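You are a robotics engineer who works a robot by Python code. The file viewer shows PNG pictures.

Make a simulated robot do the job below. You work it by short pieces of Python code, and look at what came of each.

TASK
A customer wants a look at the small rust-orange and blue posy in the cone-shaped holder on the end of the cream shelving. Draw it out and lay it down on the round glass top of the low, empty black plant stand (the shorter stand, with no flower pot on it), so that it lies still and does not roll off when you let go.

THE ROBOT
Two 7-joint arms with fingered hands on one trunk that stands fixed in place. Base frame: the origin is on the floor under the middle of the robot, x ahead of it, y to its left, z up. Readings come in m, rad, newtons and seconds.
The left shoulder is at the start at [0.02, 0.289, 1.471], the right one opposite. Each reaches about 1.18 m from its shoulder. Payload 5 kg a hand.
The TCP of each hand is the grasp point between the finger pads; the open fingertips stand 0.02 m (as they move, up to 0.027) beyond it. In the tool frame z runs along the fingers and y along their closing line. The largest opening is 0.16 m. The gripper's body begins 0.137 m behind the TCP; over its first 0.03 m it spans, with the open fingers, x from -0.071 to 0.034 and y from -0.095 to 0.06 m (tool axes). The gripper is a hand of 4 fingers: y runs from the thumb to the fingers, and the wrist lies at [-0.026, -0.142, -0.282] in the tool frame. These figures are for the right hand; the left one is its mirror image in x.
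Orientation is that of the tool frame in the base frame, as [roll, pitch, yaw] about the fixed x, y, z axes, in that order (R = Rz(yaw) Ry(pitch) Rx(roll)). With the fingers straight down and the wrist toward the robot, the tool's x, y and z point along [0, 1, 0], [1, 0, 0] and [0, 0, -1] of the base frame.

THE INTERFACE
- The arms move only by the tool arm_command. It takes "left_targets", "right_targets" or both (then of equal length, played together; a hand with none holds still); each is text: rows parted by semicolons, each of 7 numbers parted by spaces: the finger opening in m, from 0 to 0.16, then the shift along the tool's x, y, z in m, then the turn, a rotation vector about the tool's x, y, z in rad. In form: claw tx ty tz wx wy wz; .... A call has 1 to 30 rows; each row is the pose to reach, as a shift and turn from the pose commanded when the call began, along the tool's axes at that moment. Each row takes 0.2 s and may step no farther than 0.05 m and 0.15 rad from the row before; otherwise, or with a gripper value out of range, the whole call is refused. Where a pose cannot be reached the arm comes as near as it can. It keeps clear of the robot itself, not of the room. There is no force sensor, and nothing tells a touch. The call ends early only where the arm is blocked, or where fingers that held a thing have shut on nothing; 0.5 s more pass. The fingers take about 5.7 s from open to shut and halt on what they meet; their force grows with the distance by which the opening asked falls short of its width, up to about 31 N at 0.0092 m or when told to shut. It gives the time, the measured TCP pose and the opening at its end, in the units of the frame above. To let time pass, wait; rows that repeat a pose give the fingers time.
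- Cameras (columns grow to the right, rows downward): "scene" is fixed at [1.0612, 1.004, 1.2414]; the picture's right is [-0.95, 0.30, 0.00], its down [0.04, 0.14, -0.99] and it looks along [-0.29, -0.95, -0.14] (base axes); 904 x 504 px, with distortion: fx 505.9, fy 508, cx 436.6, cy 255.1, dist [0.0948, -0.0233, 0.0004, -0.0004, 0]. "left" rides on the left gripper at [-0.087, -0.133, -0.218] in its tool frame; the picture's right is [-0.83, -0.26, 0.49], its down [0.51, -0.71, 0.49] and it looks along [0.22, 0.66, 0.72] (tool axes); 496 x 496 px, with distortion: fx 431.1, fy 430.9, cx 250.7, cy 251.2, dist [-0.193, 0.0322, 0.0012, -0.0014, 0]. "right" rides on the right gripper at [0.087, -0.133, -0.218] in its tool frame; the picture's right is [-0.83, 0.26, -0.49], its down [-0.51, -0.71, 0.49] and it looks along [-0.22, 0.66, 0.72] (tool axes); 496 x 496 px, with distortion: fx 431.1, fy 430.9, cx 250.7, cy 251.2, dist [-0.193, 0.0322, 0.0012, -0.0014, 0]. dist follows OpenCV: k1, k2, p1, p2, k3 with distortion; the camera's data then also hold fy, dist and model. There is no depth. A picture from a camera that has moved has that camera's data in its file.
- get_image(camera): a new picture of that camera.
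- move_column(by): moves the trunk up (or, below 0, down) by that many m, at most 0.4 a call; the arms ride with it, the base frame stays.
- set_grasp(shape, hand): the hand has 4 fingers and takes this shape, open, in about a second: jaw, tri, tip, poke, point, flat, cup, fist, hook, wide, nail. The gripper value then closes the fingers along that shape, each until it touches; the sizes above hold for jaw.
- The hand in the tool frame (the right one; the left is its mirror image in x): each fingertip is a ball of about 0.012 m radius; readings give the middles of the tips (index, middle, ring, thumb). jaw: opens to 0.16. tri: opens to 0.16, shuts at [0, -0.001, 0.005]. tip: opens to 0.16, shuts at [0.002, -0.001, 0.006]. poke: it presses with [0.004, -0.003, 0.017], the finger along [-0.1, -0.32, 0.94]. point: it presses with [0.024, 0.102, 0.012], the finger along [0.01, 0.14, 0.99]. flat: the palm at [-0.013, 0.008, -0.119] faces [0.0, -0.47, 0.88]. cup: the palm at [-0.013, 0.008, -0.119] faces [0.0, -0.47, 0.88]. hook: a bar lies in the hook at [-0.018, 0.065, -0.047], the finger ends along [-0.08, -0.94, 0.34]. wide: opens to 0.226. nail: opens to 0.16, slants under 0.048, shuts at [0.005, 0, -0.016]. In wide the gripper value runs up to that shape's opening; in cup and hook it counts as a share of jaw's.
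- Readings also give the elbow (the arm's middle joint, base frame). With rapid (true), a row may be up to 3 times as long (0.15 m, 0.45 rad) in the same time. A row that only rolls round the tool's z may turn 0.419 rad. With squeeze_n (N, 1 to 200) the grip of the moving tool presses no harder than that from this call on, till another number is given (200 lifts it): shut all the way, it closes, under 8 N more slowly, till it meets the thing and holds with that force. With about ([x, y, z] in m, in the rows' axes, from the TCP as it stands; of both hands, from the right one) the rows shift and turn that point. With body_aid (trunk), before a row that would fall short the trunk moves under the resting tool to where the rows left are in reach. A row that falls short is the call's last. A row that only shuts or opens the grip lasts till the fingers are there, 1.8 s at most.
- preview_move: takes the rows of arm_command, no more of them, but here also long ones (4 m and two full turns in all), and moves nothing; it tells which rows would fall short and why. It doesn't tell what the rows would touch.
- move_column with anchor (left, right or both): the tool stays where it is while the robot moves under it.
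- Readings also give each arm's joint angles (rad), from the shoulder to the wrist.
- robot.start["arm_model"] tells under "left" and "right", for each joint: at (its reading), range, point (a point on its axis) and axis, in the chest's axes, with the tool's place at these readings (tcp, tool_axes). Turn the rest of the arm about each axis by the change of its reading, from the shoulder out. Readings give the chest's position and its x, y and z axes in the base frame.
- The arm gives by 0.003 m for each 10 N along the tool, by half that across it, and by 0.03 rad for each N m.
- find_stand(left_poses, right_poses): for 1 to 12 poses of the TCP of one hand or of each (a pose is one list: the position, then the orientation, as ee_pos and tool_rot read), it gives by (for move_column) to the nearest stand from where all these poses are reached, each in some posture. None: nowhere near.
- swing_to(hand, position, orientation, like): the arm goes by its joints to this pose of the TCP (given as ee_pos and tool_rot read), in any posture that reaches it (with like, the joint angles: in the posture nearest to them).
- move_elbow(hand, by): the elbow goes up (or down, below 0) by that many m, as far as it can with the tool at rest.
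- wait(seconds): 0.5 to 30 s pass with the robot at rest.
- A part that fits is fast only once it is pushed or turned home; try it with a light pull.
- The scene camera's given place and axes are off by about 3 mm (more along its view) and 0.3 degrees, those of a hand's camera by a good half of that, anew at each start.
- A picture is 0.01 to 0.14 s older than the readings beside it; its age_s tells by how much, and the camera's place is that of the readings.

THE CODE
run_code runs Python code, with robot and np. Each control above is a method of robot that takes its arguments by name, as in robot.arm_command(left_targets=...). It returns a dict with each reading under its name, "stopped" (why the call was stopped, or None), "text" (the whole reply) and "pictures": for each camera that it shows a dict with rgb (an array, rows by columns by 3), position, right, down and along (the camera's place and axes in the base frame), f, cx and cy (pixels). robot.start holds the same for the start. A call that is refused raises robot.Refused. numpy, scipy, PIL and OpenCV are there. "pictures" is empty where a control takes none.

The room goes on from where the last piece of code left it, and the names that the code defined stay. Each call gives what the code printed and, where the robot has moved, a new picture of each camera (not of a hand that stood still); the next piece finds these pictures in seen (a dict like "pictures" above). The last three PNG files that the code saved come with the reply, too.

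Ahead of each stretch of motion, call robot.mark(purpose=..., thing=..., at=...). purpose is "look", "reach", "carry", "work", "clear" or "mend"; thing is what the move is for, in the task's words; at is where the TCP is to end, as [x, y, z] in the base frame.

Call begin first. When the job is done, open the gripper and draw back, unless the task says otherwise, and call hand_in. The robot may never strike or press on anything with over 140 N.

Request:
begin()

```text
The code runs in /workdir/runs/start0.
time_s: 0.0
left_ee_pos: [0.6865, -0.0447, 1.4582]
left_tool_rot: [3.141, 0.0, 1.572]
left_width: 0.1595
left_shape: jaw
left_fingertips: [[-0.0116, 0.0903, 0.0053], [0.0191, 0.0922, 0.0066], [0.0483, 0.0925, -0.0001], [-0.0002, -0.0934, 0.0035]]
left_joint angles: [2.463, 0.166, 1.04, 1.581, 1.833, 1.093, -1.854]
left_elbow: [0.3145, 0.3337, 1.8071]
right_ee_pos: [0.5111, -0.618, 1.358]
right_tool_rot: [-3.14, -0.003, 1.57]
right_width: 0.1596
right_shape: jaw
right_fingertips: [[0.0105, 0.0906, 0.0048], [-0.0193, 0.0922, 0.0057], [-0.0471, 0.0934, -0.0008], [0.0, -0.0933, 0.0023]]
right_joint angles: [2.613, -0.058, -1.066, 2.016, -1.761, 0.988, 1.34]
right_elbow: [0.2635, -0.294, 1.8479]
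trunk travel left (down, up): [-0.473, 0.217]
chest position: [0.0092, -0.0022, 1.4701]
chest axes: [[1.0, 0.0, -0.0068], [0.0, 1.0, 0.0026], [0.0068, -0.0026, 1.0]]
at 0 s; pictures: scene, right, left
```

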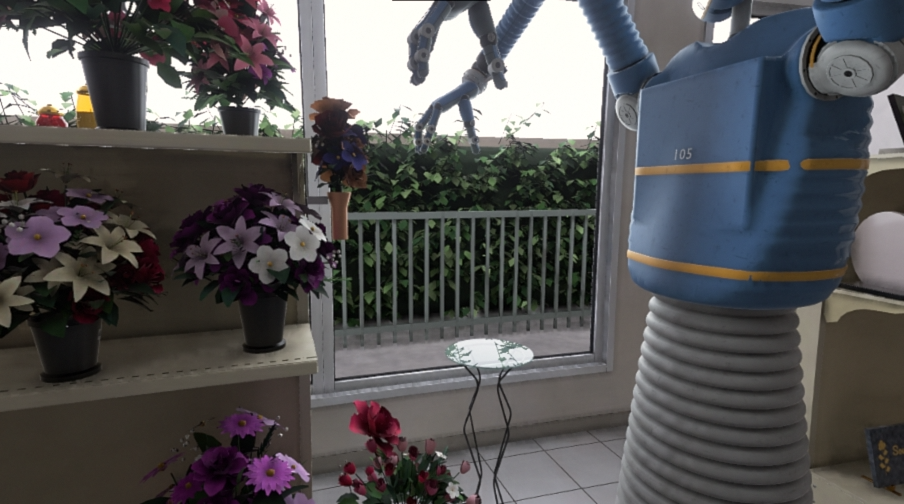

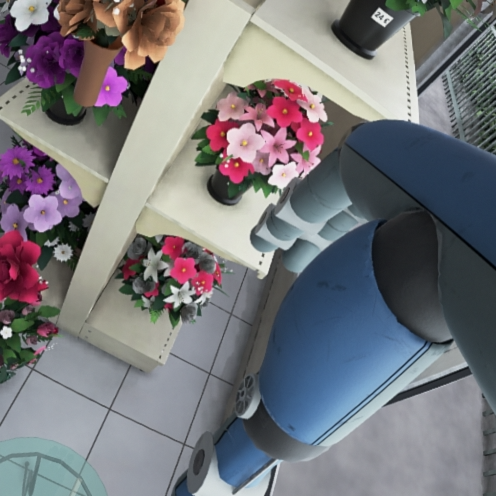

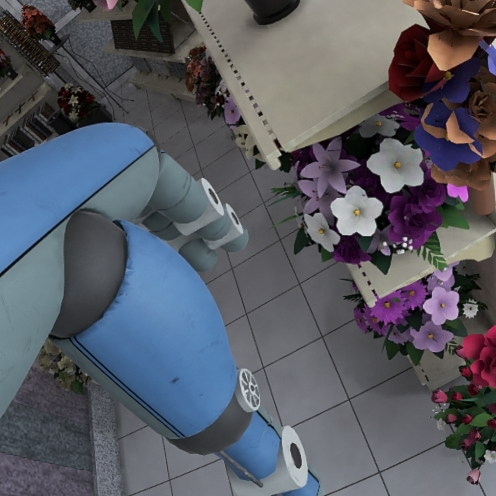

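```python
import cv2, json
from PIL import Image
S=robot.start
print(S.keys())
for k,p in S['pictures'].items():
    print(k,{a:(b if a!='rgb' else b.shape) for a,b in p.items()})
    Image.fromarray(p['rgb']).save(f'start_{k}.png')
print(json.dumps(S['arm_model'],default=lambda x:np.array(x).tolist()))
def crop(p,box,s,name,gamma=1.0):
    im=p['rgb'] if isinstance(p,dict) else p
    im=(255*(im/255.)**gamma).astype(np.uint8)
    im=Image.fromarray(im).crop(box); im=im.resize((im.width*s,im.height*s),Image.BICUBIC); im.save(name)
crop(S['pictures']['scene'],(280,80,400,260),6,'a.png',0.7)
crop(S['pictures']['scene'],(320,320,560,504),4,'b.png',0.8)
crop(S['pictures']['right'],(0,0,220,160),5,'c.png',0.8)
```

```text
dict_keys(['stopped', 'text', 'time_s', 'left_ee_pos', 'left_tool_rot', 'left_width', 'left_shape', 'left_fingertips', 'left_joint angles', 'left_elbow', 'right_ee_pos', 'right_tool_rot', 'right_width', 'right_shape', 'right_fingertips', 'right_joint angles', 'right_elbow', 'trunk travel left (down, up)', 'chest position', 'chest axes', 'pictures', 'arm_model'])
scene {'position': array([1.0612, 1.004 , 1.2414]), 'right': array([-0.9549,  0.2969,  0.    ]), 'down': array([ 0.0423,  0.1359, -0.9898]), 'along': array([-0.2939, -0.9452, -0.1423]), 'f': 505.9, 'cx': 436.6, 'cy': 255.1, 'fy': 508.0, 'dist': array([ 0.0948, -0.0233,  0.0004, -0.0004,  0.    ]), 'model': 'radial', 'age_s': 0.082, 'rgb': (504, 904, 3)}
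right {'position': array([ 0.3797, -0.5309,  1.5776]), 'right': array([ 0.2588, -0.8351,  0.4854]), 'down': array([-0.7098, -0.5053, -0.4909]), 'along': array([ 0.6552, -0.2176, -0.7235]), 'f': 431.1, 'cx': 250.7, 'cy': 251.2, 'fy': 430.9, 'dist': array([-0.193 ,  0.0322,  0.0012, -0.0014,  0.    ]), 'model': 'radial', 'age_s': 0.039, 'rgb': (496, 496, 3)}
left {'position': array([ 0.5527, -0.1316,  1.678 ]), 'right': array([-0.2581, -0.8342, -0.4873]), 'down': array([-0.7099,  0.5059, -0.4901]), 'along': array([ 0.6554,  0.2194, -0.7227]), 'f': 431.1, 'cx': 250.7, 'cy': 251.2, 'fy': 430.9, 'dist': array([-0.193 ,  0.0322,  0.0012, -0.0014,  0.    ]), 'model': 'radial', 'age_s': 0.05, 'rgb': (496, 496, 3)}
{"left": {"at": [2.46231, 0.16511, 1.04074, 1.58057, 1.83225, 1.09188, -1.85284], "range": [[-1.15192, 2.96706], [-0.40143, 2.56563], [-2.56563, 2.56563], [0.03491, 2.51327], [-2.86234, 2.86234], [-2.00713, 2.00713], [-3.00197, 3.00197]], "point": [[0.01, 0.2121, 0.0005], [0.01, 0.2929, 0.0002], [0.0925, 0.3152, 0.1037], [0.3016, 0.3378, 0.3381], [0.3862, 0.2306, 0.3371], [0.5203, -0.0089, 0.2784], [0.5539, -0.0091, 0.2349]], "axis": [[0.0, -1.0, 0.0026], [-0.7823, 0.0016, 0.623], [-0.6145, -0.1664, -0.7712], [0.6232, 0.4971, -0.6038], [-0.4777, 0.8532, 0.2093], [0.7592, 0.2811, 0.587], [-0.6124, 0.0033, 0.7905]], "slides": [false, false, false, false, false, false, false], "tcp": [0.6664, -0.0365, -0.0015], "tool_axes": [[-0.0003, 1.0, -0.0045], [0.9999, 0.0004, 0.0133], [0.0133, -0.0045, -0.9999]]}, "right": {"at": [2.61189, -0.05777, -1.06675, 2.01568, -1.76034, 0.98873, 1.34129], "range": [[-1.15192, 2.96706], [-0.40143, 2.56563], [-2.56563, 2.56563], [0.03491, 2.51327], [-2.86234, 2.86234], [-2.00713, 2.00713], [-3.00197, 3.00197]], "point": [[0.01, -0.2044, 0.0015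], [0.01, -0.2852, 0.0018], [0.0769, -0.2772, 0.1178], [0.2484, -0.2887, 0.3817], [0.2951, -0.4076, 0.3334], [0.3473, -0.6365, 0.1795], [0.381, -0.6366, 0.1361]], "axis": [[0.0, -1.0, 0.0026], [0.8664, -0.0013, -0.4994], [0.4986, 0.06, 0.8648], [0.7447, 0.4809, -0.4627], [0.1859, -0.8154, -0.5483], [0.7697, -0.2259, 0.597], [0.6123, -0.0031, -0.7906]], "slides": [false, false, false, false, false, false, false], "tcp": [0.4935, -0.6111, -0.1006], "tool_axes": [[0.0005, 1.0, -0.0035], [0.9999, -0.0005, 0.0132], [0.0132, -0.0035, -0.9999]]}}
at 0 s; pictures: a.png, b.png, c.png
```

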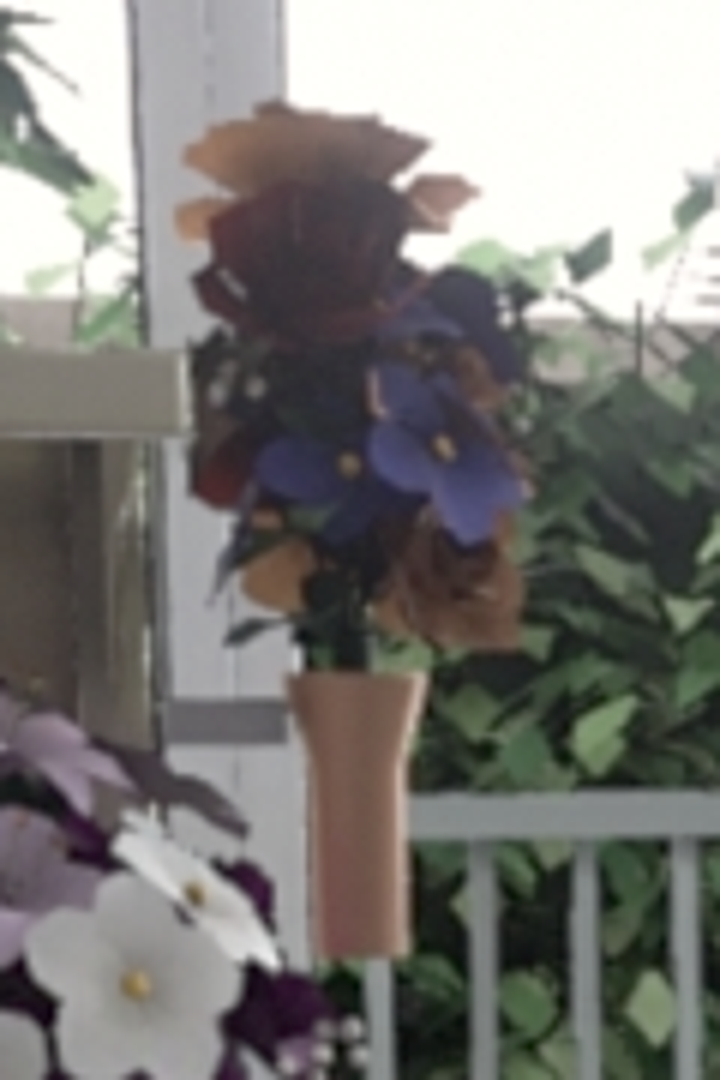

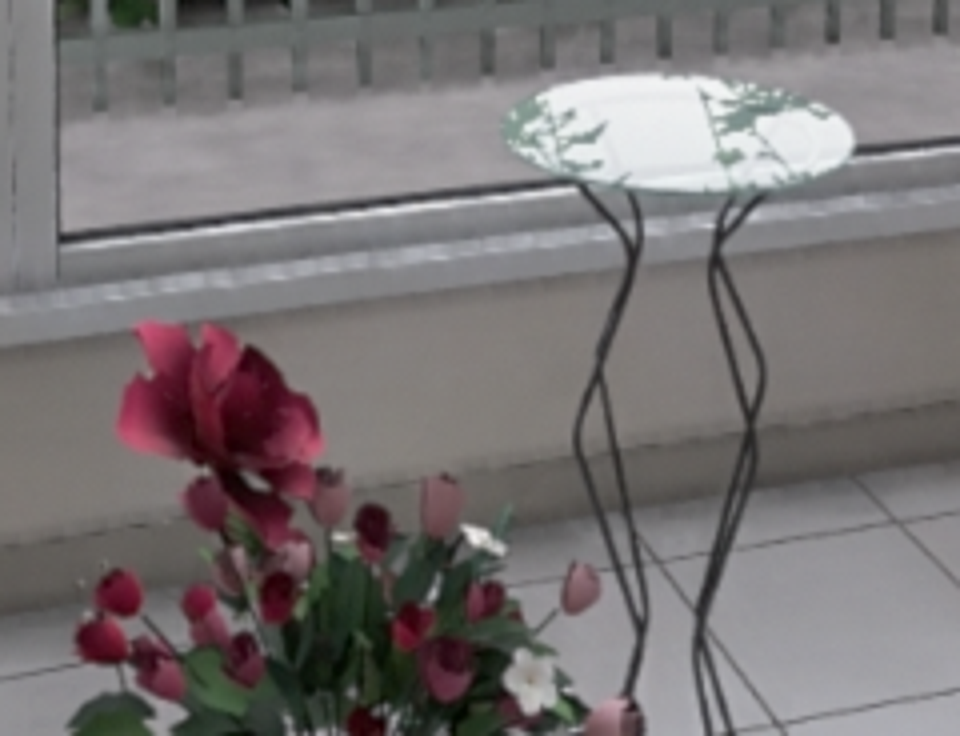

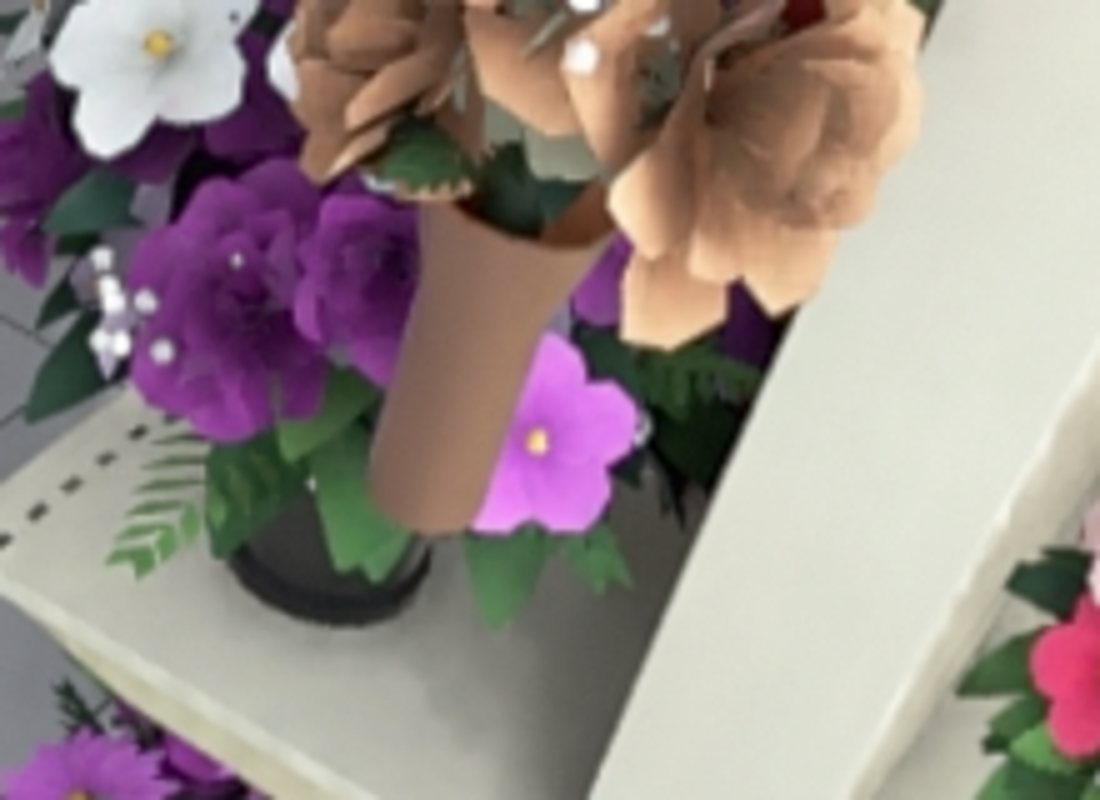

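```python
from scipy.spatial.transform import Rotation as Rot
from scipy.optimize import least_squares
np.set_printoptions(precision=4,suppress=True,linewidth=150)
def KK(p): return np.array([[p['f'],0,p['cx']],[0,p['fy'],p['cy']],[0,0,1.]])
def RR(p): return np.array([p['right'],p['down'],p['along']])
def ray(p,uv):
    x=cv2.undistortPointsIter(np.array([[uv]],float),KK(p),np.array(p['dist'],float),None,None,(3,100,1e-9))[0,0]
    d=RR(p).T@np.array([x[0],x[1],1]); return np.array(p['position']),d/np.linalg.norm(d)
def proj(p,X):
    X=np.atleast_2d(np.array(X,float)); Y=(X-p['position'])@RR(p).T
    return cv2.projectPoints(Y,np.zeros(3),np.zeros(3),KK(p),np.array(p['dist'],float))[0][:,0]
def tri(*obs):
    A=np.zeros((3,3));b=np.zeros(3);rs=[ray(p,uv) for p,uv in obs]
    for o,d in rs:
        M=np.eye(3)-np.outer(d,d);A+=M;b+=M@o
    X=np.linalg.solve(A,b)
    return X,[round(float(np.linalg.norm(np.cross(X-o,d))),4) for o,d in rs]
def onp(p,uv,ax,v):
    o,d=ray(p,uv); return o+d*(v-o[ax])/d[ax]
P0=S['pictures'];sc,r0,l0=P0['scene'],P0['right'],P0['left']
print('cone bottom',tri((sc,(340,239.5)),(r0,(84.5,98))))
print('cone top',tri((sc,(339.3,192.5)),(r0,(103,37))))
crop(l0,(346,0,496,260),4,'a.png',0.7)
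crop(r0,(0,300,200,496),5,'b.png',0.9)
crop(sc,(0,0,904,504),2,'c.png',0.6)
```

```text
cone bottom (array([ 0.9126, -0.3255,  1.0948]), [0.002, 0.002])
cone top (array([ 0.9105, -0.3251,  1.2156]), [0.0018, 0.0018])
at 0 s; pictures: a.png, b.png, c.png
```

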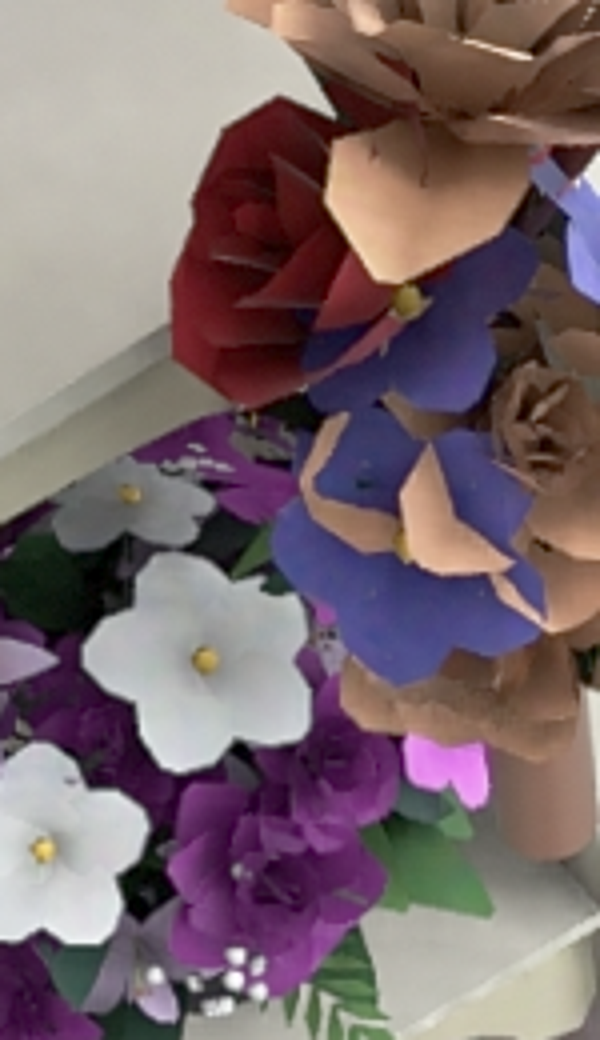

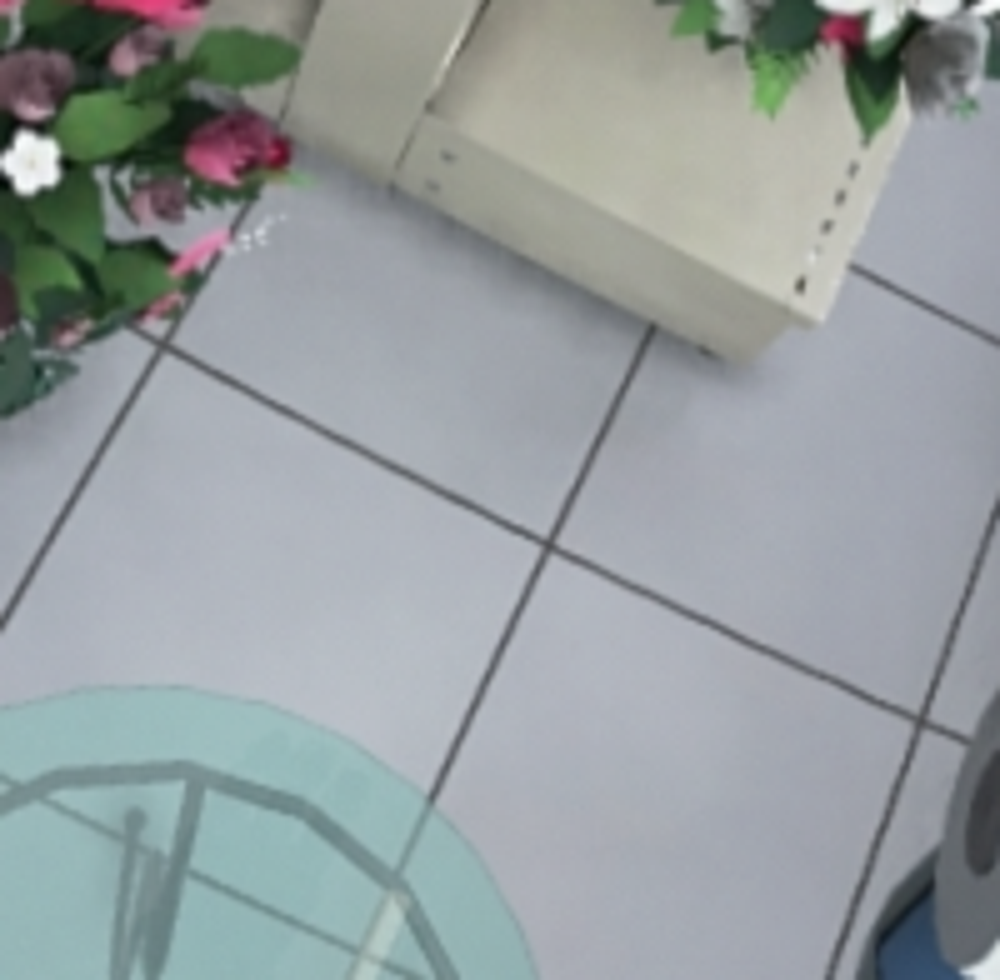

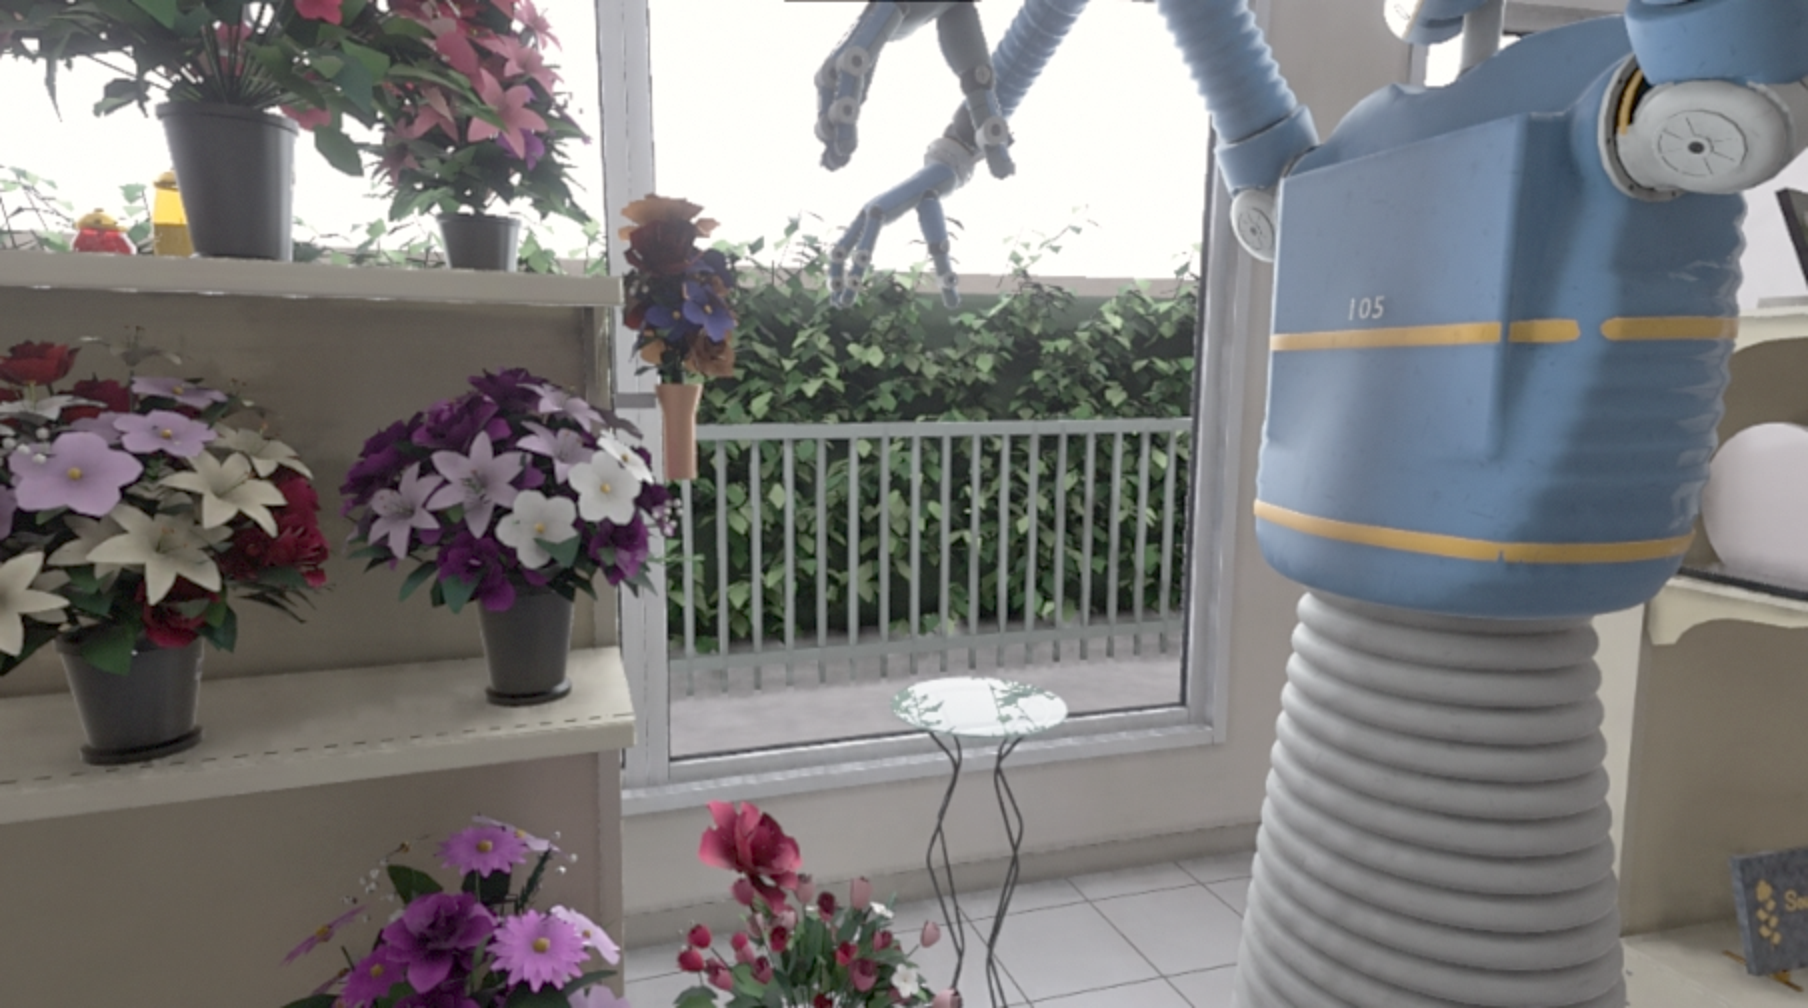

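```python
gs=[(320+u/4-.5,320+v/4-.5) for u,v in [(502,130),(857,137),(670,73),(690,193),(560,86),(800,96),(580,181),(800,179)]]
gr=[(u/5-.5,300+v/5-.5) for u,v in [(0,708),(150,686),(300,722),(432,802),(500,890),(538,978)]]
def res(x):
    return [np.linalg.norm(onp(p,uv,2,x[2])[:2]-x[:2])-x[3] for p,l in((sc,gs),(r0,gr)) for uv in l]
f=least_squares(res,[0.4,-0.5,0.7,0.13]);print(f.x,f.fun)
G=f.x
def s6(u,v): return (280+u/6-.5,80+v/6-.5)
for n,uv in dict(top=(290,102),topL=(180,160),topR=(480,190),L=(190,470),R=(535,480),lowR=(520,645),lowR2=(430,648),lowL=(225,640),stemL=(303,660),stemR=(368,660),rimL=(288,677),rimR=(430,677),botL=(315,955),botR=(410,955),brL=(165,720),brR=(288,720),stemtop=(340,590)).items():
    o,d=ray(sc,s6(*uv)); c=np.array([0.911,-0.325,0]); nrm=c-o; nrm[2]=0
    print(n,o+d*((c-o)@nrm)/(d@nrm))
# shelf
print('floor post',onp(r0,(58,327),2,0),onp(r0,(78,338),2,0),onp(r0,(148,372),2,0))
print('tile',onp(r0,(32,369),2,0),onp(r0,(110,409),2,0),onp(r0,(184,444),2,0),onp(r0,(131,365),2,0))
print('top shelf corner',tri((sc,(310.5,139)),(l0,(277,160))))
print('mid shelf corner',tri((sc,(316.5,360)),(l0,(370,303))))
print('red flower',tri((sc,(375,422)),(r0,(14,266))))
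print('white flower',tri((sc,(303,243)),(r0,(31,8)),(l0,(397,165))))
```

```text
[ 0.3724 -0.5893  0.6509  0.1546] [ 0.0006  0.0001  0.0052  0.0016 -0.0003 -0.002   0.0055 -0.0035  0.0007 -0.0006 -0.003  -0.0011 -0.0015 -0.0017]
top [ 0.929  -0.327   1.4479]
topL [ 0.9735 -0.3321  1.4234]
topR [ 0.8533 -0.3185  1.4158]
L [ 0.975  -0.3322  1.2997]
R [ 0.8335 -0.3162  1.2977]
lowR [ 0.8415 -0.3171  1.2282]
lowR2 [ 0.8794 -0.3214  1.2268]
lowL [ 0.9637 -0.331   1.2299]
stemL [ 0.9322 -0.3274  1.2217]
stemR [ 0.9054 -0.3244  1.2217]
rimL [ 0.9386 -0.3281  1.2145]
rimR [ 0.8797 -0.3215  1.2146]
botL [ 0.9312 -0.3273  1.096 ]
botR [ 0.8913 -0.3228  1.0952]
brL [ 0.9893 -0.3338  1.1965]
brR [ 0.9392 -0.3282  1.1965]
stemtop [ 0.916  -0.3256  1.251 ]
floor post [ 0.9916 -0.4096  0.    ] [ 0.9916 -0.4935  0.    ] [ 1.0022 -0.7859 -0.    ]
tile [ 0.8084 -0.4081  0.    ] [ 0.8102 -0.7152  0.    ] [ 0.8103 -1.0189  0.    ] [ 0.9958 -0.7155  0.    ]
top shelf corner (array([ 0.9881, -0.0988,  1.3251]), [0.0028, 0.0028])
mid shelf corner (array([ 0.9939, -0.0907,  0.8591]), [0.0, 0.0])
red flower (array([ 0.8342, -0.2906,  0.6012]), [0.0014, 0.0014])
white flower (array([ 1.0038, -0.2006,  1.1362]), [0.0345, 0.0492, 0.055])
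at 0 s; pictures: none, as the robot has not moved
```

```python
print('low rose',tri((sc,s6(455,590)),(r0,(74,14)),(l0,(461,168))))
print('blue',tri((sc,s6(443,447)),(l0,(346+402/4,545/4))))
o,d=ray(r0,(155,30))
for t in (0.55,0.58,0.61,0.64,0.67): print(t,o+d*t,(proj(sc,o+d*t)[0]-[280,80]+.5)*6)
def toolR(yaw,pitch,roll=0):
    # x up, z horizontal toward yaw; pitch>0 fingers point upward
    y,p=np.radians([yaw,pitch])
    z=np.array([np.cos(y)*np.cos(p),np.sin(y)*np.cos(p),np.sin(p)])
    yy=np.array([np.sin(y),-np.cos(y),0]); x=np.cross(yy,z)
    return Rot.from_matrix(np.c_[x,yy,z])*Rot.from_rotvec([0,0,np.radians(roll)])
def pose(r,h='right'): return np.array(r[h+'_ee_pos']),Rot.from_euler('xyz',r[h+'_tool_rot'])
def rows(p0,R0,L):
    return '; '.join(' '.join('%.5f'%v for v in [w,*R0.inv().apply(p-p0),*(R0.inv()*R).as_rotvec()]) for w,p,R in L)
p0,R0=pose(S)
ST=np.array([0.918,-0.325,1.248])
for yaw,pit in ((20,10),(30,10),(10,10)):
    R=toolR(yaw,pit); z=R.apply([0,0,1])
    Rp=Rot.from_euler('xyz',[np.pi,0,np.radians(60)])
    L=[(0.07,ST-0.14*z,R),(0.07,ST,R),(0.07,ST+[0,0,0.15],R),(0.07,np.array([0.6,-0.5,1.3]),R),(0.07,np.array([0.37,-0.6,0.85]),Rp),(0.07,np.array([0.37,-0.6,0.70]),Rp)]
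    print(yaw,pit,robot.preview_move(right_targets=rows(p0,R0,L))['text'])
```

```text
low rose (array([ 0.8754, -0.2878,  1.2509]), [0.0024, 0.0024, 0.003])
blue (array([ 0.8791, -0.2781,  1.3099]), [0.002, 0.002])
0.55 [ 0.8441 -0.409   1.3093] [476.4076 461.6724]
0.58 [ 0.8694 -0.4024  1.2947] [423.1676 493.1816]
0.61 [ 0.8948 -0.3957  1.28  ] [368.9554 525.2002]
0.64 [ 0.9201 -0.3891  1.2654] [313.7318 557.7484]
0.67 [ 0.9454 -0.3825  1.2508] [257.4552 590.8476]
20 10 every row is in reach
right fingertips at the last pose, as now bent (base frame): [[0.455, -0.636, 0.697], [0.441, -0.663, 0.696], [0.427, -0.688, 0.702], [0.29, -0.554, 0.699]]
30 10 every row is in reach
right fingertips at the last pose, as now bent (base frame): [[0.455, -0.636, 0.697], [0.441, -0.663, 0.696], [0.427, -0.688, 0.702], [0.29, -0.554, 0.699]]
10 10 every row is in reach
right fingertips at the last pose, as now bent (base frame): [[0.455, -0.636, 0.697], [0.441, -0.663, 0.696], [0.427, -0.688, 0.702], [0.29, -0.554, 0.699]]
at 0 s; pictures: scene
```

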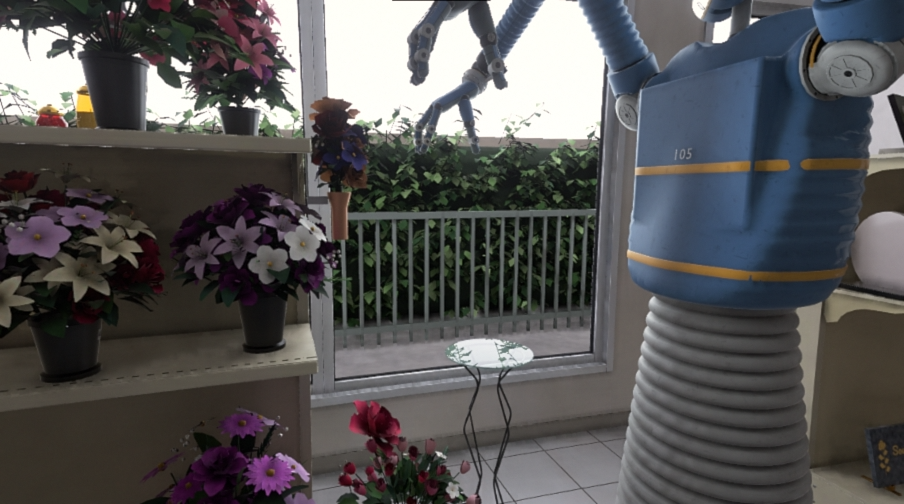

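```python
from scipy.spatial.transform import Slerp
cmd=dict(p=p0.copy(),R=R0,w=0.16)
def ease(n): 
    t=np.arange(1,n+1)/n; return t*t*(3-2*t)
def seg(p1,R1,w1,n,via=None,frm=None):
    c=frm or cmd
    sl=Slerp([0,1],Rot.concatenate([c['R'],R1])); L=[]
    for i,s in enumerate(ease(n)):
        p=c['p']+(p1-c['p'])*s if via is None else (1-s)**2*c['p']+2*s*(1-s)*np.array(via)+s*s*p1
        L.append((c['w']+(w1-c['w'])*(i+1)/n,p,sl(min(s,1))))
    return L
def go(L,**kw):
    global last
    last=r=robot.arm_command(right_targets=rows(cmd['p'],cmd['R'],L),**kw)
    cmd.update(w=L[-1][0],p=np.array(L[-1][1]),R=L[-1][2])
    p,R=pose(r)
    print('stopped',r['stopped'],'t',r['time_s'],'pos',p,'err',p-cmd['p'],'rot err',(cmd['R'].inv()*R).as_rotvec(),'w',r['right_width'])
    print('tips',r['right_fingertips'],'joints',r['right_joint angles'],'elbow',r['right_elbow'])
    if r['stopped']: print(r['text'])
    return r
Rg=toolR(20,8); zg=Rg.apply([0,0,1])
pre=ST-0.18*zg
L=seg(pre,Rg,0.16,22)
print((R0.inv()*Rg).magnitude())
pv=robot.preview_move(right_targets=rows(cmd['p'],cmd['R'],L))['text'];print(pv)
if pv.startswith('every'):
    robot.mark(purpose='reach',thing='rust-orange and blue posy',at=ST.tolist())
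    go(L)
```

```text
2.005126276578516
every row is in reach
right fingertips at the last pose, as now bent (base frame): [[0.784, -0.469, 1.237], [0.79, -0.468, 1.208], [0.788, -0.47, 1.178], [0.721, -0.297, 1.226]]
stopped None t 5.8 pos [ 0.75   -0.3848  1.2237] err [-0.0005  0.0012  0.0008] rot err [-0.0003 -0.0009 -0.0024] w 0.1598
tips [[0.0105, 0.092, 0.0052], [-0.0193, 0.0922, 0.0057], [-0.0471, 0.0934, -0.0008], [0.0, -0.0933, 0.0023]] joints [1.826, 0.574, 0.312, 2.018, -0.227, 1.806, 1.173] elbow [0.3967, -0.5216, 1.5362]
at 6 s; pictures: scene, right
```

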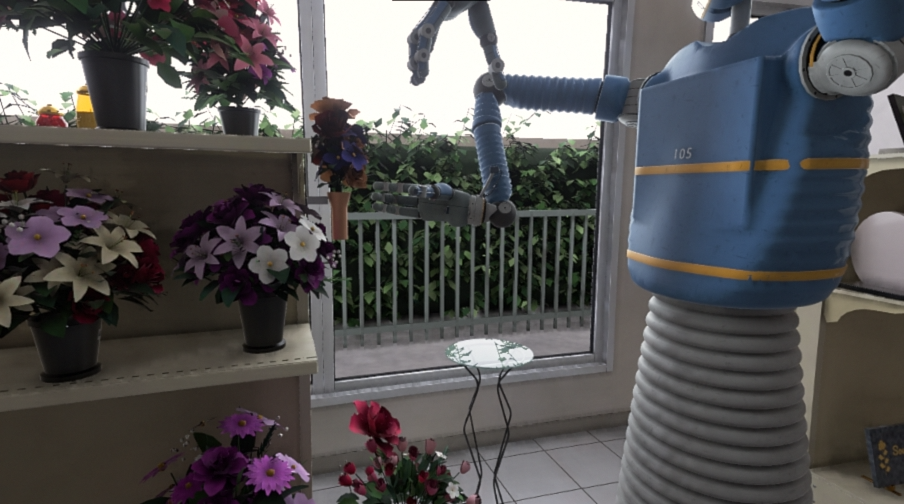

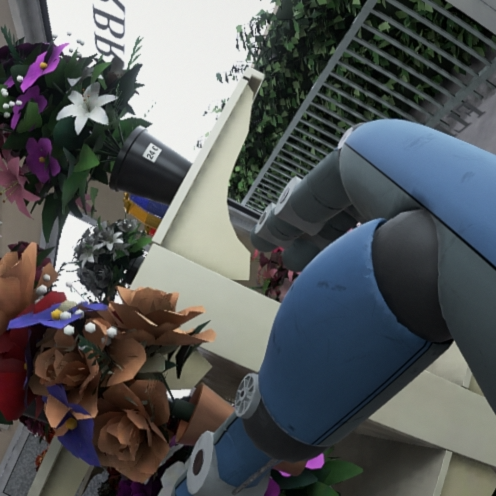

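```python
r1=seen['right'];sc1=seen['scene']
def rect(p,c,name,half=(0.13,0.16),s=3500,gamma=0.7,pts=None,grid=True):
    c=np.array(c,float); n=c-p['position']; n[2]=0; n/=np.linalg.norm(n)
    a=np.array([n[1],-n[0],0])
    W,H=int(2*half[0]*s),int(2*half[1]*s)
    u,v=np.meshgrid((np.arange(W)-W/2)/s,(H/2-np.arange(H))/s)
    X=c+u[...,None]*a+v[...,None]*np.array([0,0,1])
    Y=(X-p['position'])@RR(p).T; x=Y[...,0]/Y[...,2]; y=Y[...,1]/Y[...,2]; r2=x*x+y*y
    k1,k2,p1,p2,k3=p['dist']; f=1+k1*r2+k2*r2*r2
    mx=(x*f+2*p1*x*y+p2*(r2+2*x*x))*p['f']+p['cx']; my=(y*f+p1*(r2+2*y*y)+2*p2*x*y)*p['fy']+p['cy']
    im=cv2.remap((255*(p['rgb']/255.)**gamma).astype(np.uint8),mx.astype(np.float32),my.astype(np.float32),cv2.INTER_CUBIC)
    if grid:
        for z in np.arange(np.ceil((c[2]-half[1])*50)/50,c[2]+half[1],0.02):
            yy=int(H/2-(z-c[2])*s); cv2.line(im,(0,yy),(25,yy),(255,255,0),1); cv2.putText(im,'%.2f'%z,(28,yy+4),0,0.5,(255,255,0),1)
            cv2.line(im,(W//2-6,yy),(W//2+6,yy),(255,255,0),1)
        for q in np.arange(-0.3,0.3,0.02):
            xx=int(W/2+q*s); cv2.line(im,(xx,H//2-6),(xx,H//2+6),(255,255,0),1)
    Image.fromarray(im).save(name); print('right axis',a,'cam',p['position'])
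rect(r1,[0.911,-0.325,1.30],'a.png')
rect(sc1,[0.911,-0.325,1.30],'b.png',half=(0.22,0.16),s=2500,gamma=0.5)
```

```text
right axis [ 0.0285 -0.9996  0.    ] cam [ 0.4901 -0.337   1.2816]
right axis [-0.9937  0.1123  0.    ] cam [1.0612 1.004  1.2414]
at 6 s; pictures: a.png, b.png
```

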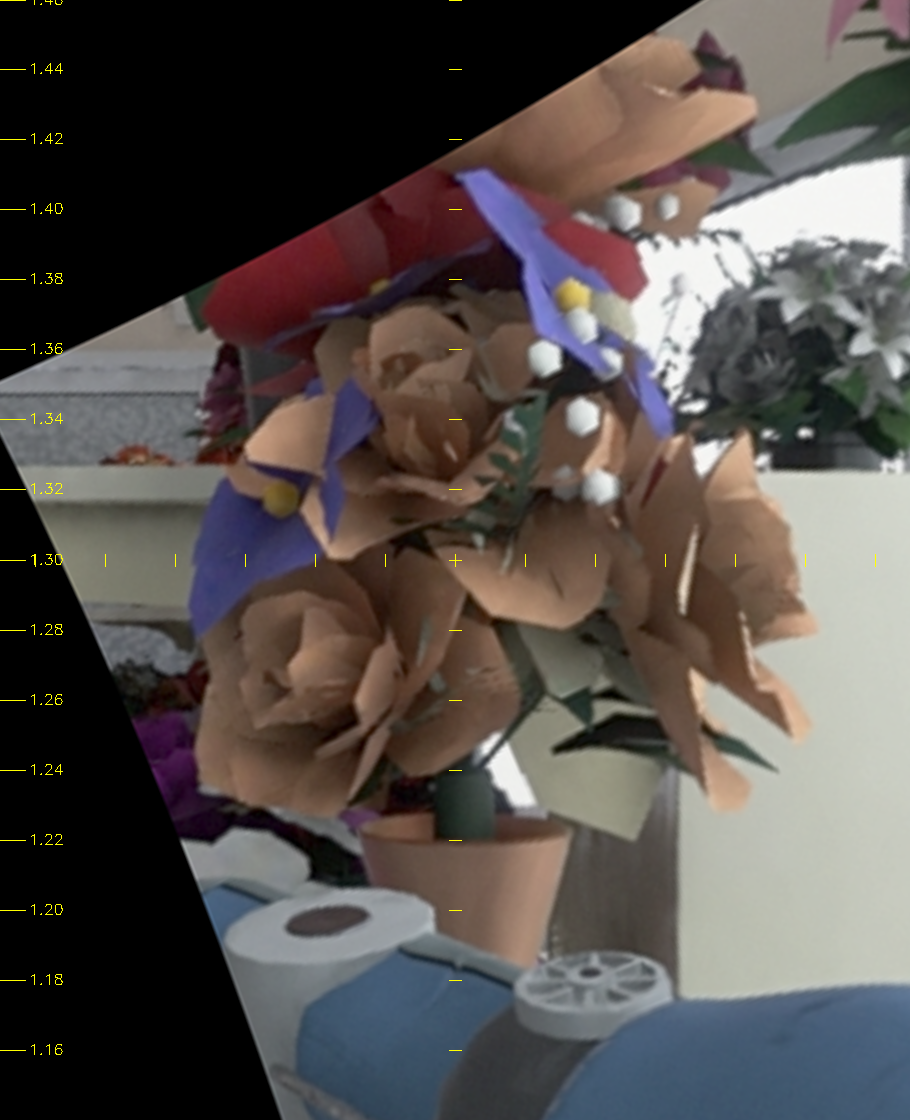

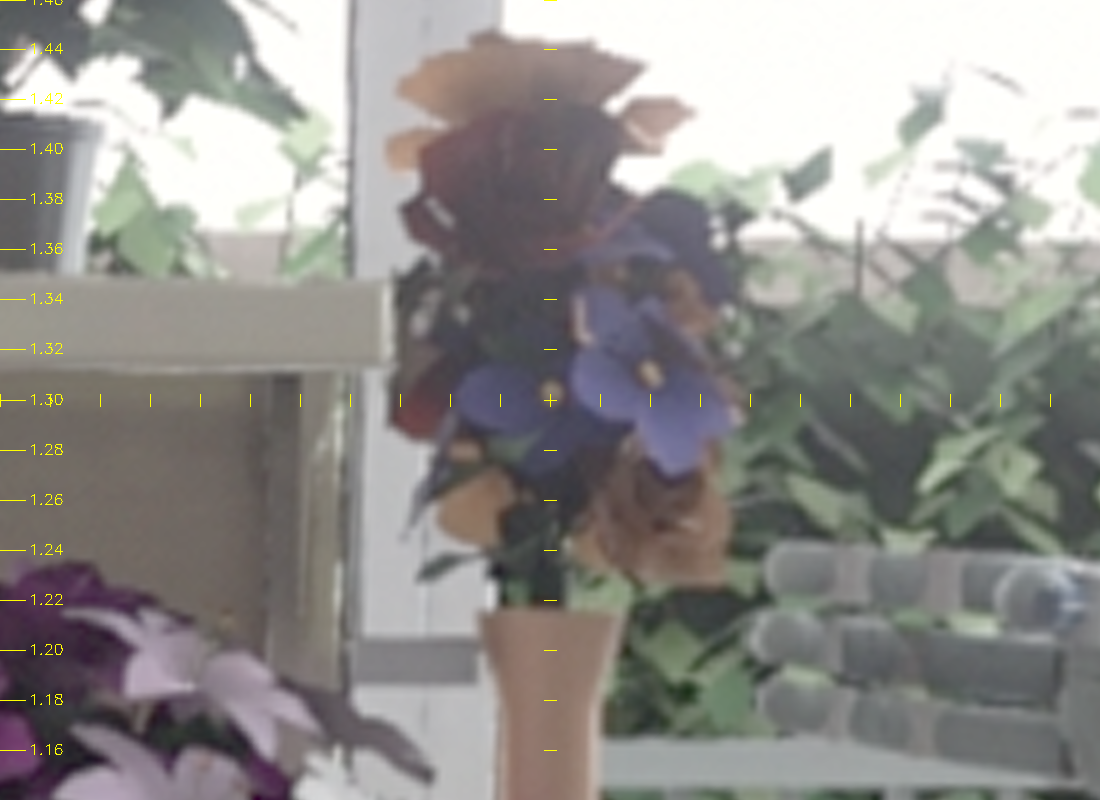

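```python
last=r=robot.set_grasp(shape='tri',hand='right');print(r['text'])
sc1=robot.get_image(camera='scene')['pictures']['scene']
def tips(r,h='right'):
    p,R=pose(r,h); return p+R.apply(np.array(r[h+'_fingertips']))
def over(p,X,box,s,name,rad=0.012,gamma=0.6):
    im=(255*(p['rgb']/255.)**gamma).astype(np.uint8)
    im=Image.fromarray(im).crop(box); im=np.array(im.resize((im.width*s,im.height*s),Image.BICUBIC))
    for x,uv in zip(X,proj(p,X)):
        d=(x-p['position'])@p['along']; c=(uv-np.array(box[:2])+.5)*s
        cv2.circle(im,(int(c[0]),int(c[1])),max(1,int(rad/d*p['f']*s)),(255,0,0),1)
    Image.fromarray(im).save(name)
over(sc1,tips(r),(320,165,440,245),10,'a.png')
over(sc1,tips(r,'left'),(400,40,520,100),10,'b.png')
```

```text
time_s: 6.7
left_ee_pos: [0.6865, -0.0446, 1.4579]
left_tool_rot: [-3.141, -0.002, 1.572]
left_width: 0.1595
left_shape: jaw
left_fingertips: [[-0.0116, 0.0903, 0.0053], [0.0191, 0.0922, 0.0066], [0.0483, 0.0925, -0.0001], [-0.0002, -0.0934, 0.0035]]
left_joint angles: [2.463, 0.164, 1.04, 1.583, 1.833, 1.093, -1.85]
left_elbow: [0.314, 0.3324, 1.8064]
right_ee_pos: [0.7499, -0.3844, 1.2236]
right_tool_rot: [0.017, -1.432, -2.808]
right_width: 0.1579
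right_shape: tri
right_fingertips: [[0.0154, 0.0913, 0.0054], [-0.0163, 0.0923, 0.0061], [-0.0448, -0.012, -0.0783], [0.0, -0.0933, 0.0023]]
right_joint angles: [1.824, 0.574, 0.312, 2.018, -0.227, 1.806, 1.173]
right_elbow: [0.3967, -0.5216, 1.5362]
trunk travel left (down, up): [-0.473, 0.217]
chest position: [0.0112, -0.0039, 1.4706]
chest axes: [[1.0, 0.0, -0.0076], [0.0, 1.0, 0.0024], [0.0076, -0.0024, 1.0]]
at 7 s; pictures: scene, a.png, b.png
```

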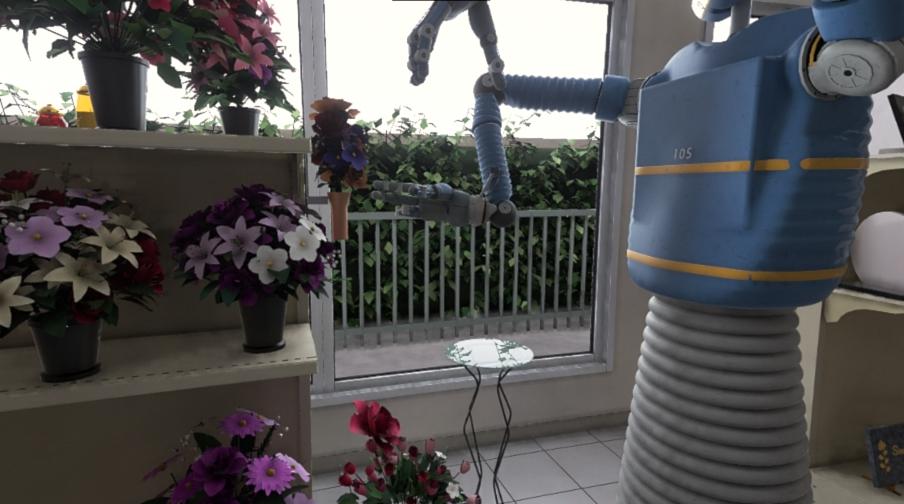

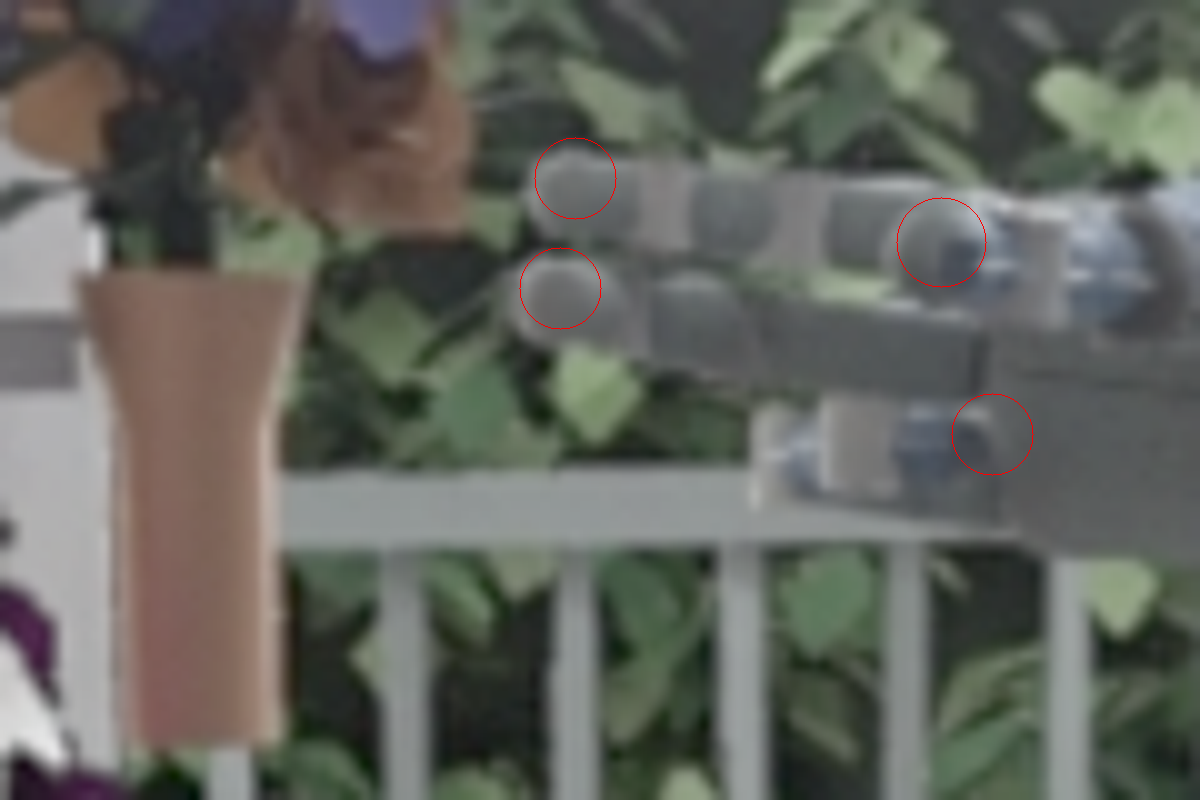

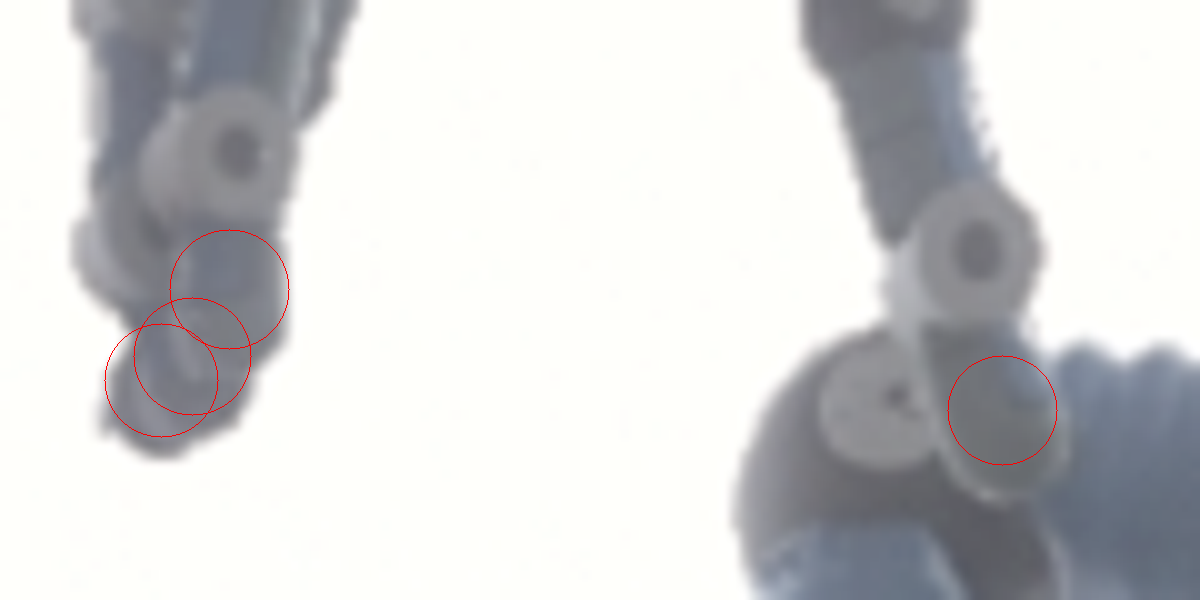

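```python
from scipy.interpolate import PchipInterpolator as PC
Rg=toolR(20,3); zg=Rg.apply([0,0,1])
ST=np.array([0.912,-0.328,1.257]); GP=ST-0.003*zg
n=16
L=seg(np.array([GP[0],GP[1],1.226]),Rg,0.078,n)
zf=PC([0,0.45,0.7,1],[cmd['p'][2],1.205,1.205,1.226])
L=[(w,np.array([p[0],p[1],float(zf((i+1)/n))]),R) for i,(w,p,R) in enumerate(L)]
pv=robot.preview_move(right_targets=rows(cmd['p'],cmd['R'],L))['text'];print(pv)
robot.mark(purpose='reach',thing='rust-orange and blue posy',at=GP.tolist())
r=go(L,squeeze_n=10)
r2=r['pictures']['right'];sc2=r['pictures']['scene']
rect(r2,[0.911,-0.328,1.30],'a.png')
def side(ps,box,s,name,gamma=0.6):
    ims=[np.array(Image.fromarray((255*(p['rgb']/255.)**gamma).astype(np.uint8)).crop(box).resize(((box[2]-box[0])*s,(box[3]-box[1])*s),Image.BICUBIC)) for p in ps]
    Image.fromarray(np.hstack(ims)).save(name)
side([sc1,sc2],(295,85,405,250),6,'b.png')
```

```text
every row is in reach
right fingertips at the last pose, as now bent (base frame): [[0.944, -0.412, 1.244], [0.947, -0.412, 1.214], [0.833, -0.343, 1.18], [0.88, -0.24, 1.229]]
stopped None t 10.4 pos [ 0.905  -0.3311  1.2223] err [-0.0042 -0.0021 -0.0037] rot err [-0.0052  0.0079  0.0288] w 0.0841
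tips [[0.0132, 0.057, 0.0056], [-0.0154, 0.0515, 0.0058], [-0.0449, -0.011, -0.0861], [0.0012, -0.0548, 0.0055]] joints [1.796, 0.426, 0.469, 1.667, -0.024, 1.456, 1.082] elbow [0.4318, -0.4581, 1.5343]
Traceback (most recent call last):
  File "code8", line 12, in <module>
    r2=r['pictures']['right'];sc2=r['pictures']['scene']
       ~~~~~~~~~~~~~^^^^^^^^^
KeyError: 'right'
at 10 s; pictures: scene, right
```

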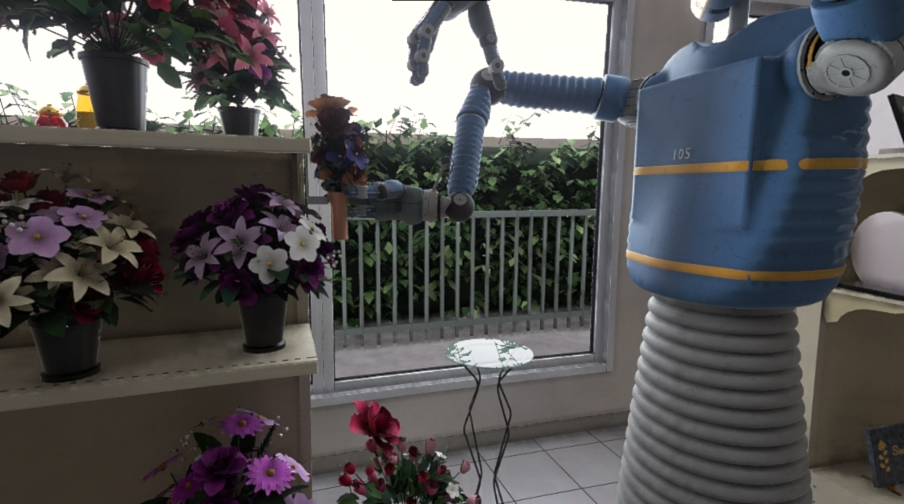

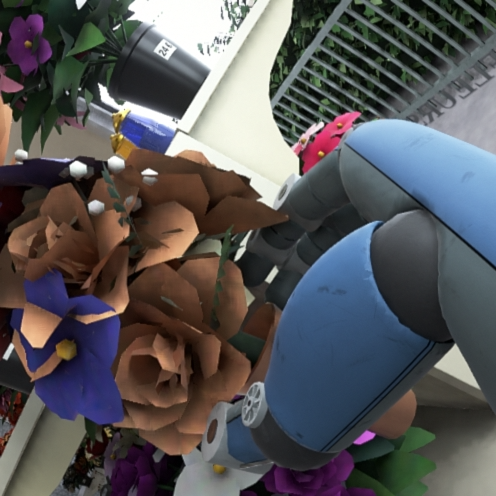

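```python
r2=seen['right'];sc2=seen['scene']
rect(r2,[0.911,-0.328,1.30],'a.png')
def side(ps,box,s,name,gamma=0.6):
    ims=[np.array(Image.fromarray((255*(p['rgb']/255.)**gamma).astype(np.uint8)).crop(box).resize(((box[2]-box[0])*s,(box[3]-box[1])*s),Image.BICUBIC)) for p in ps]
    Image.fromarray(np.hstack(ims)).save(name)
side([sc1,sc2],(295,85,405,250),7,'b.png')
crop(r2,(120,130,400,496),3,'c.png',0.6)
g=robot.get_image(camera='left');print(g['text']);print(tips(last))
```

```text
right axis [-0.1759 -0.9844  0.    ] cam [ 0.653  -0.2819  1.2998]
taken
[[ 0.9289 -0.3835  1.2342]
 [ 0.9286 -0.3769  1.2058]
 [ 0.8225 -0.3476  1.1726]
 [ 0.8916 -0.2778  1.2254]]
at 10 s; pictures: a.png, b.png, c.png
```

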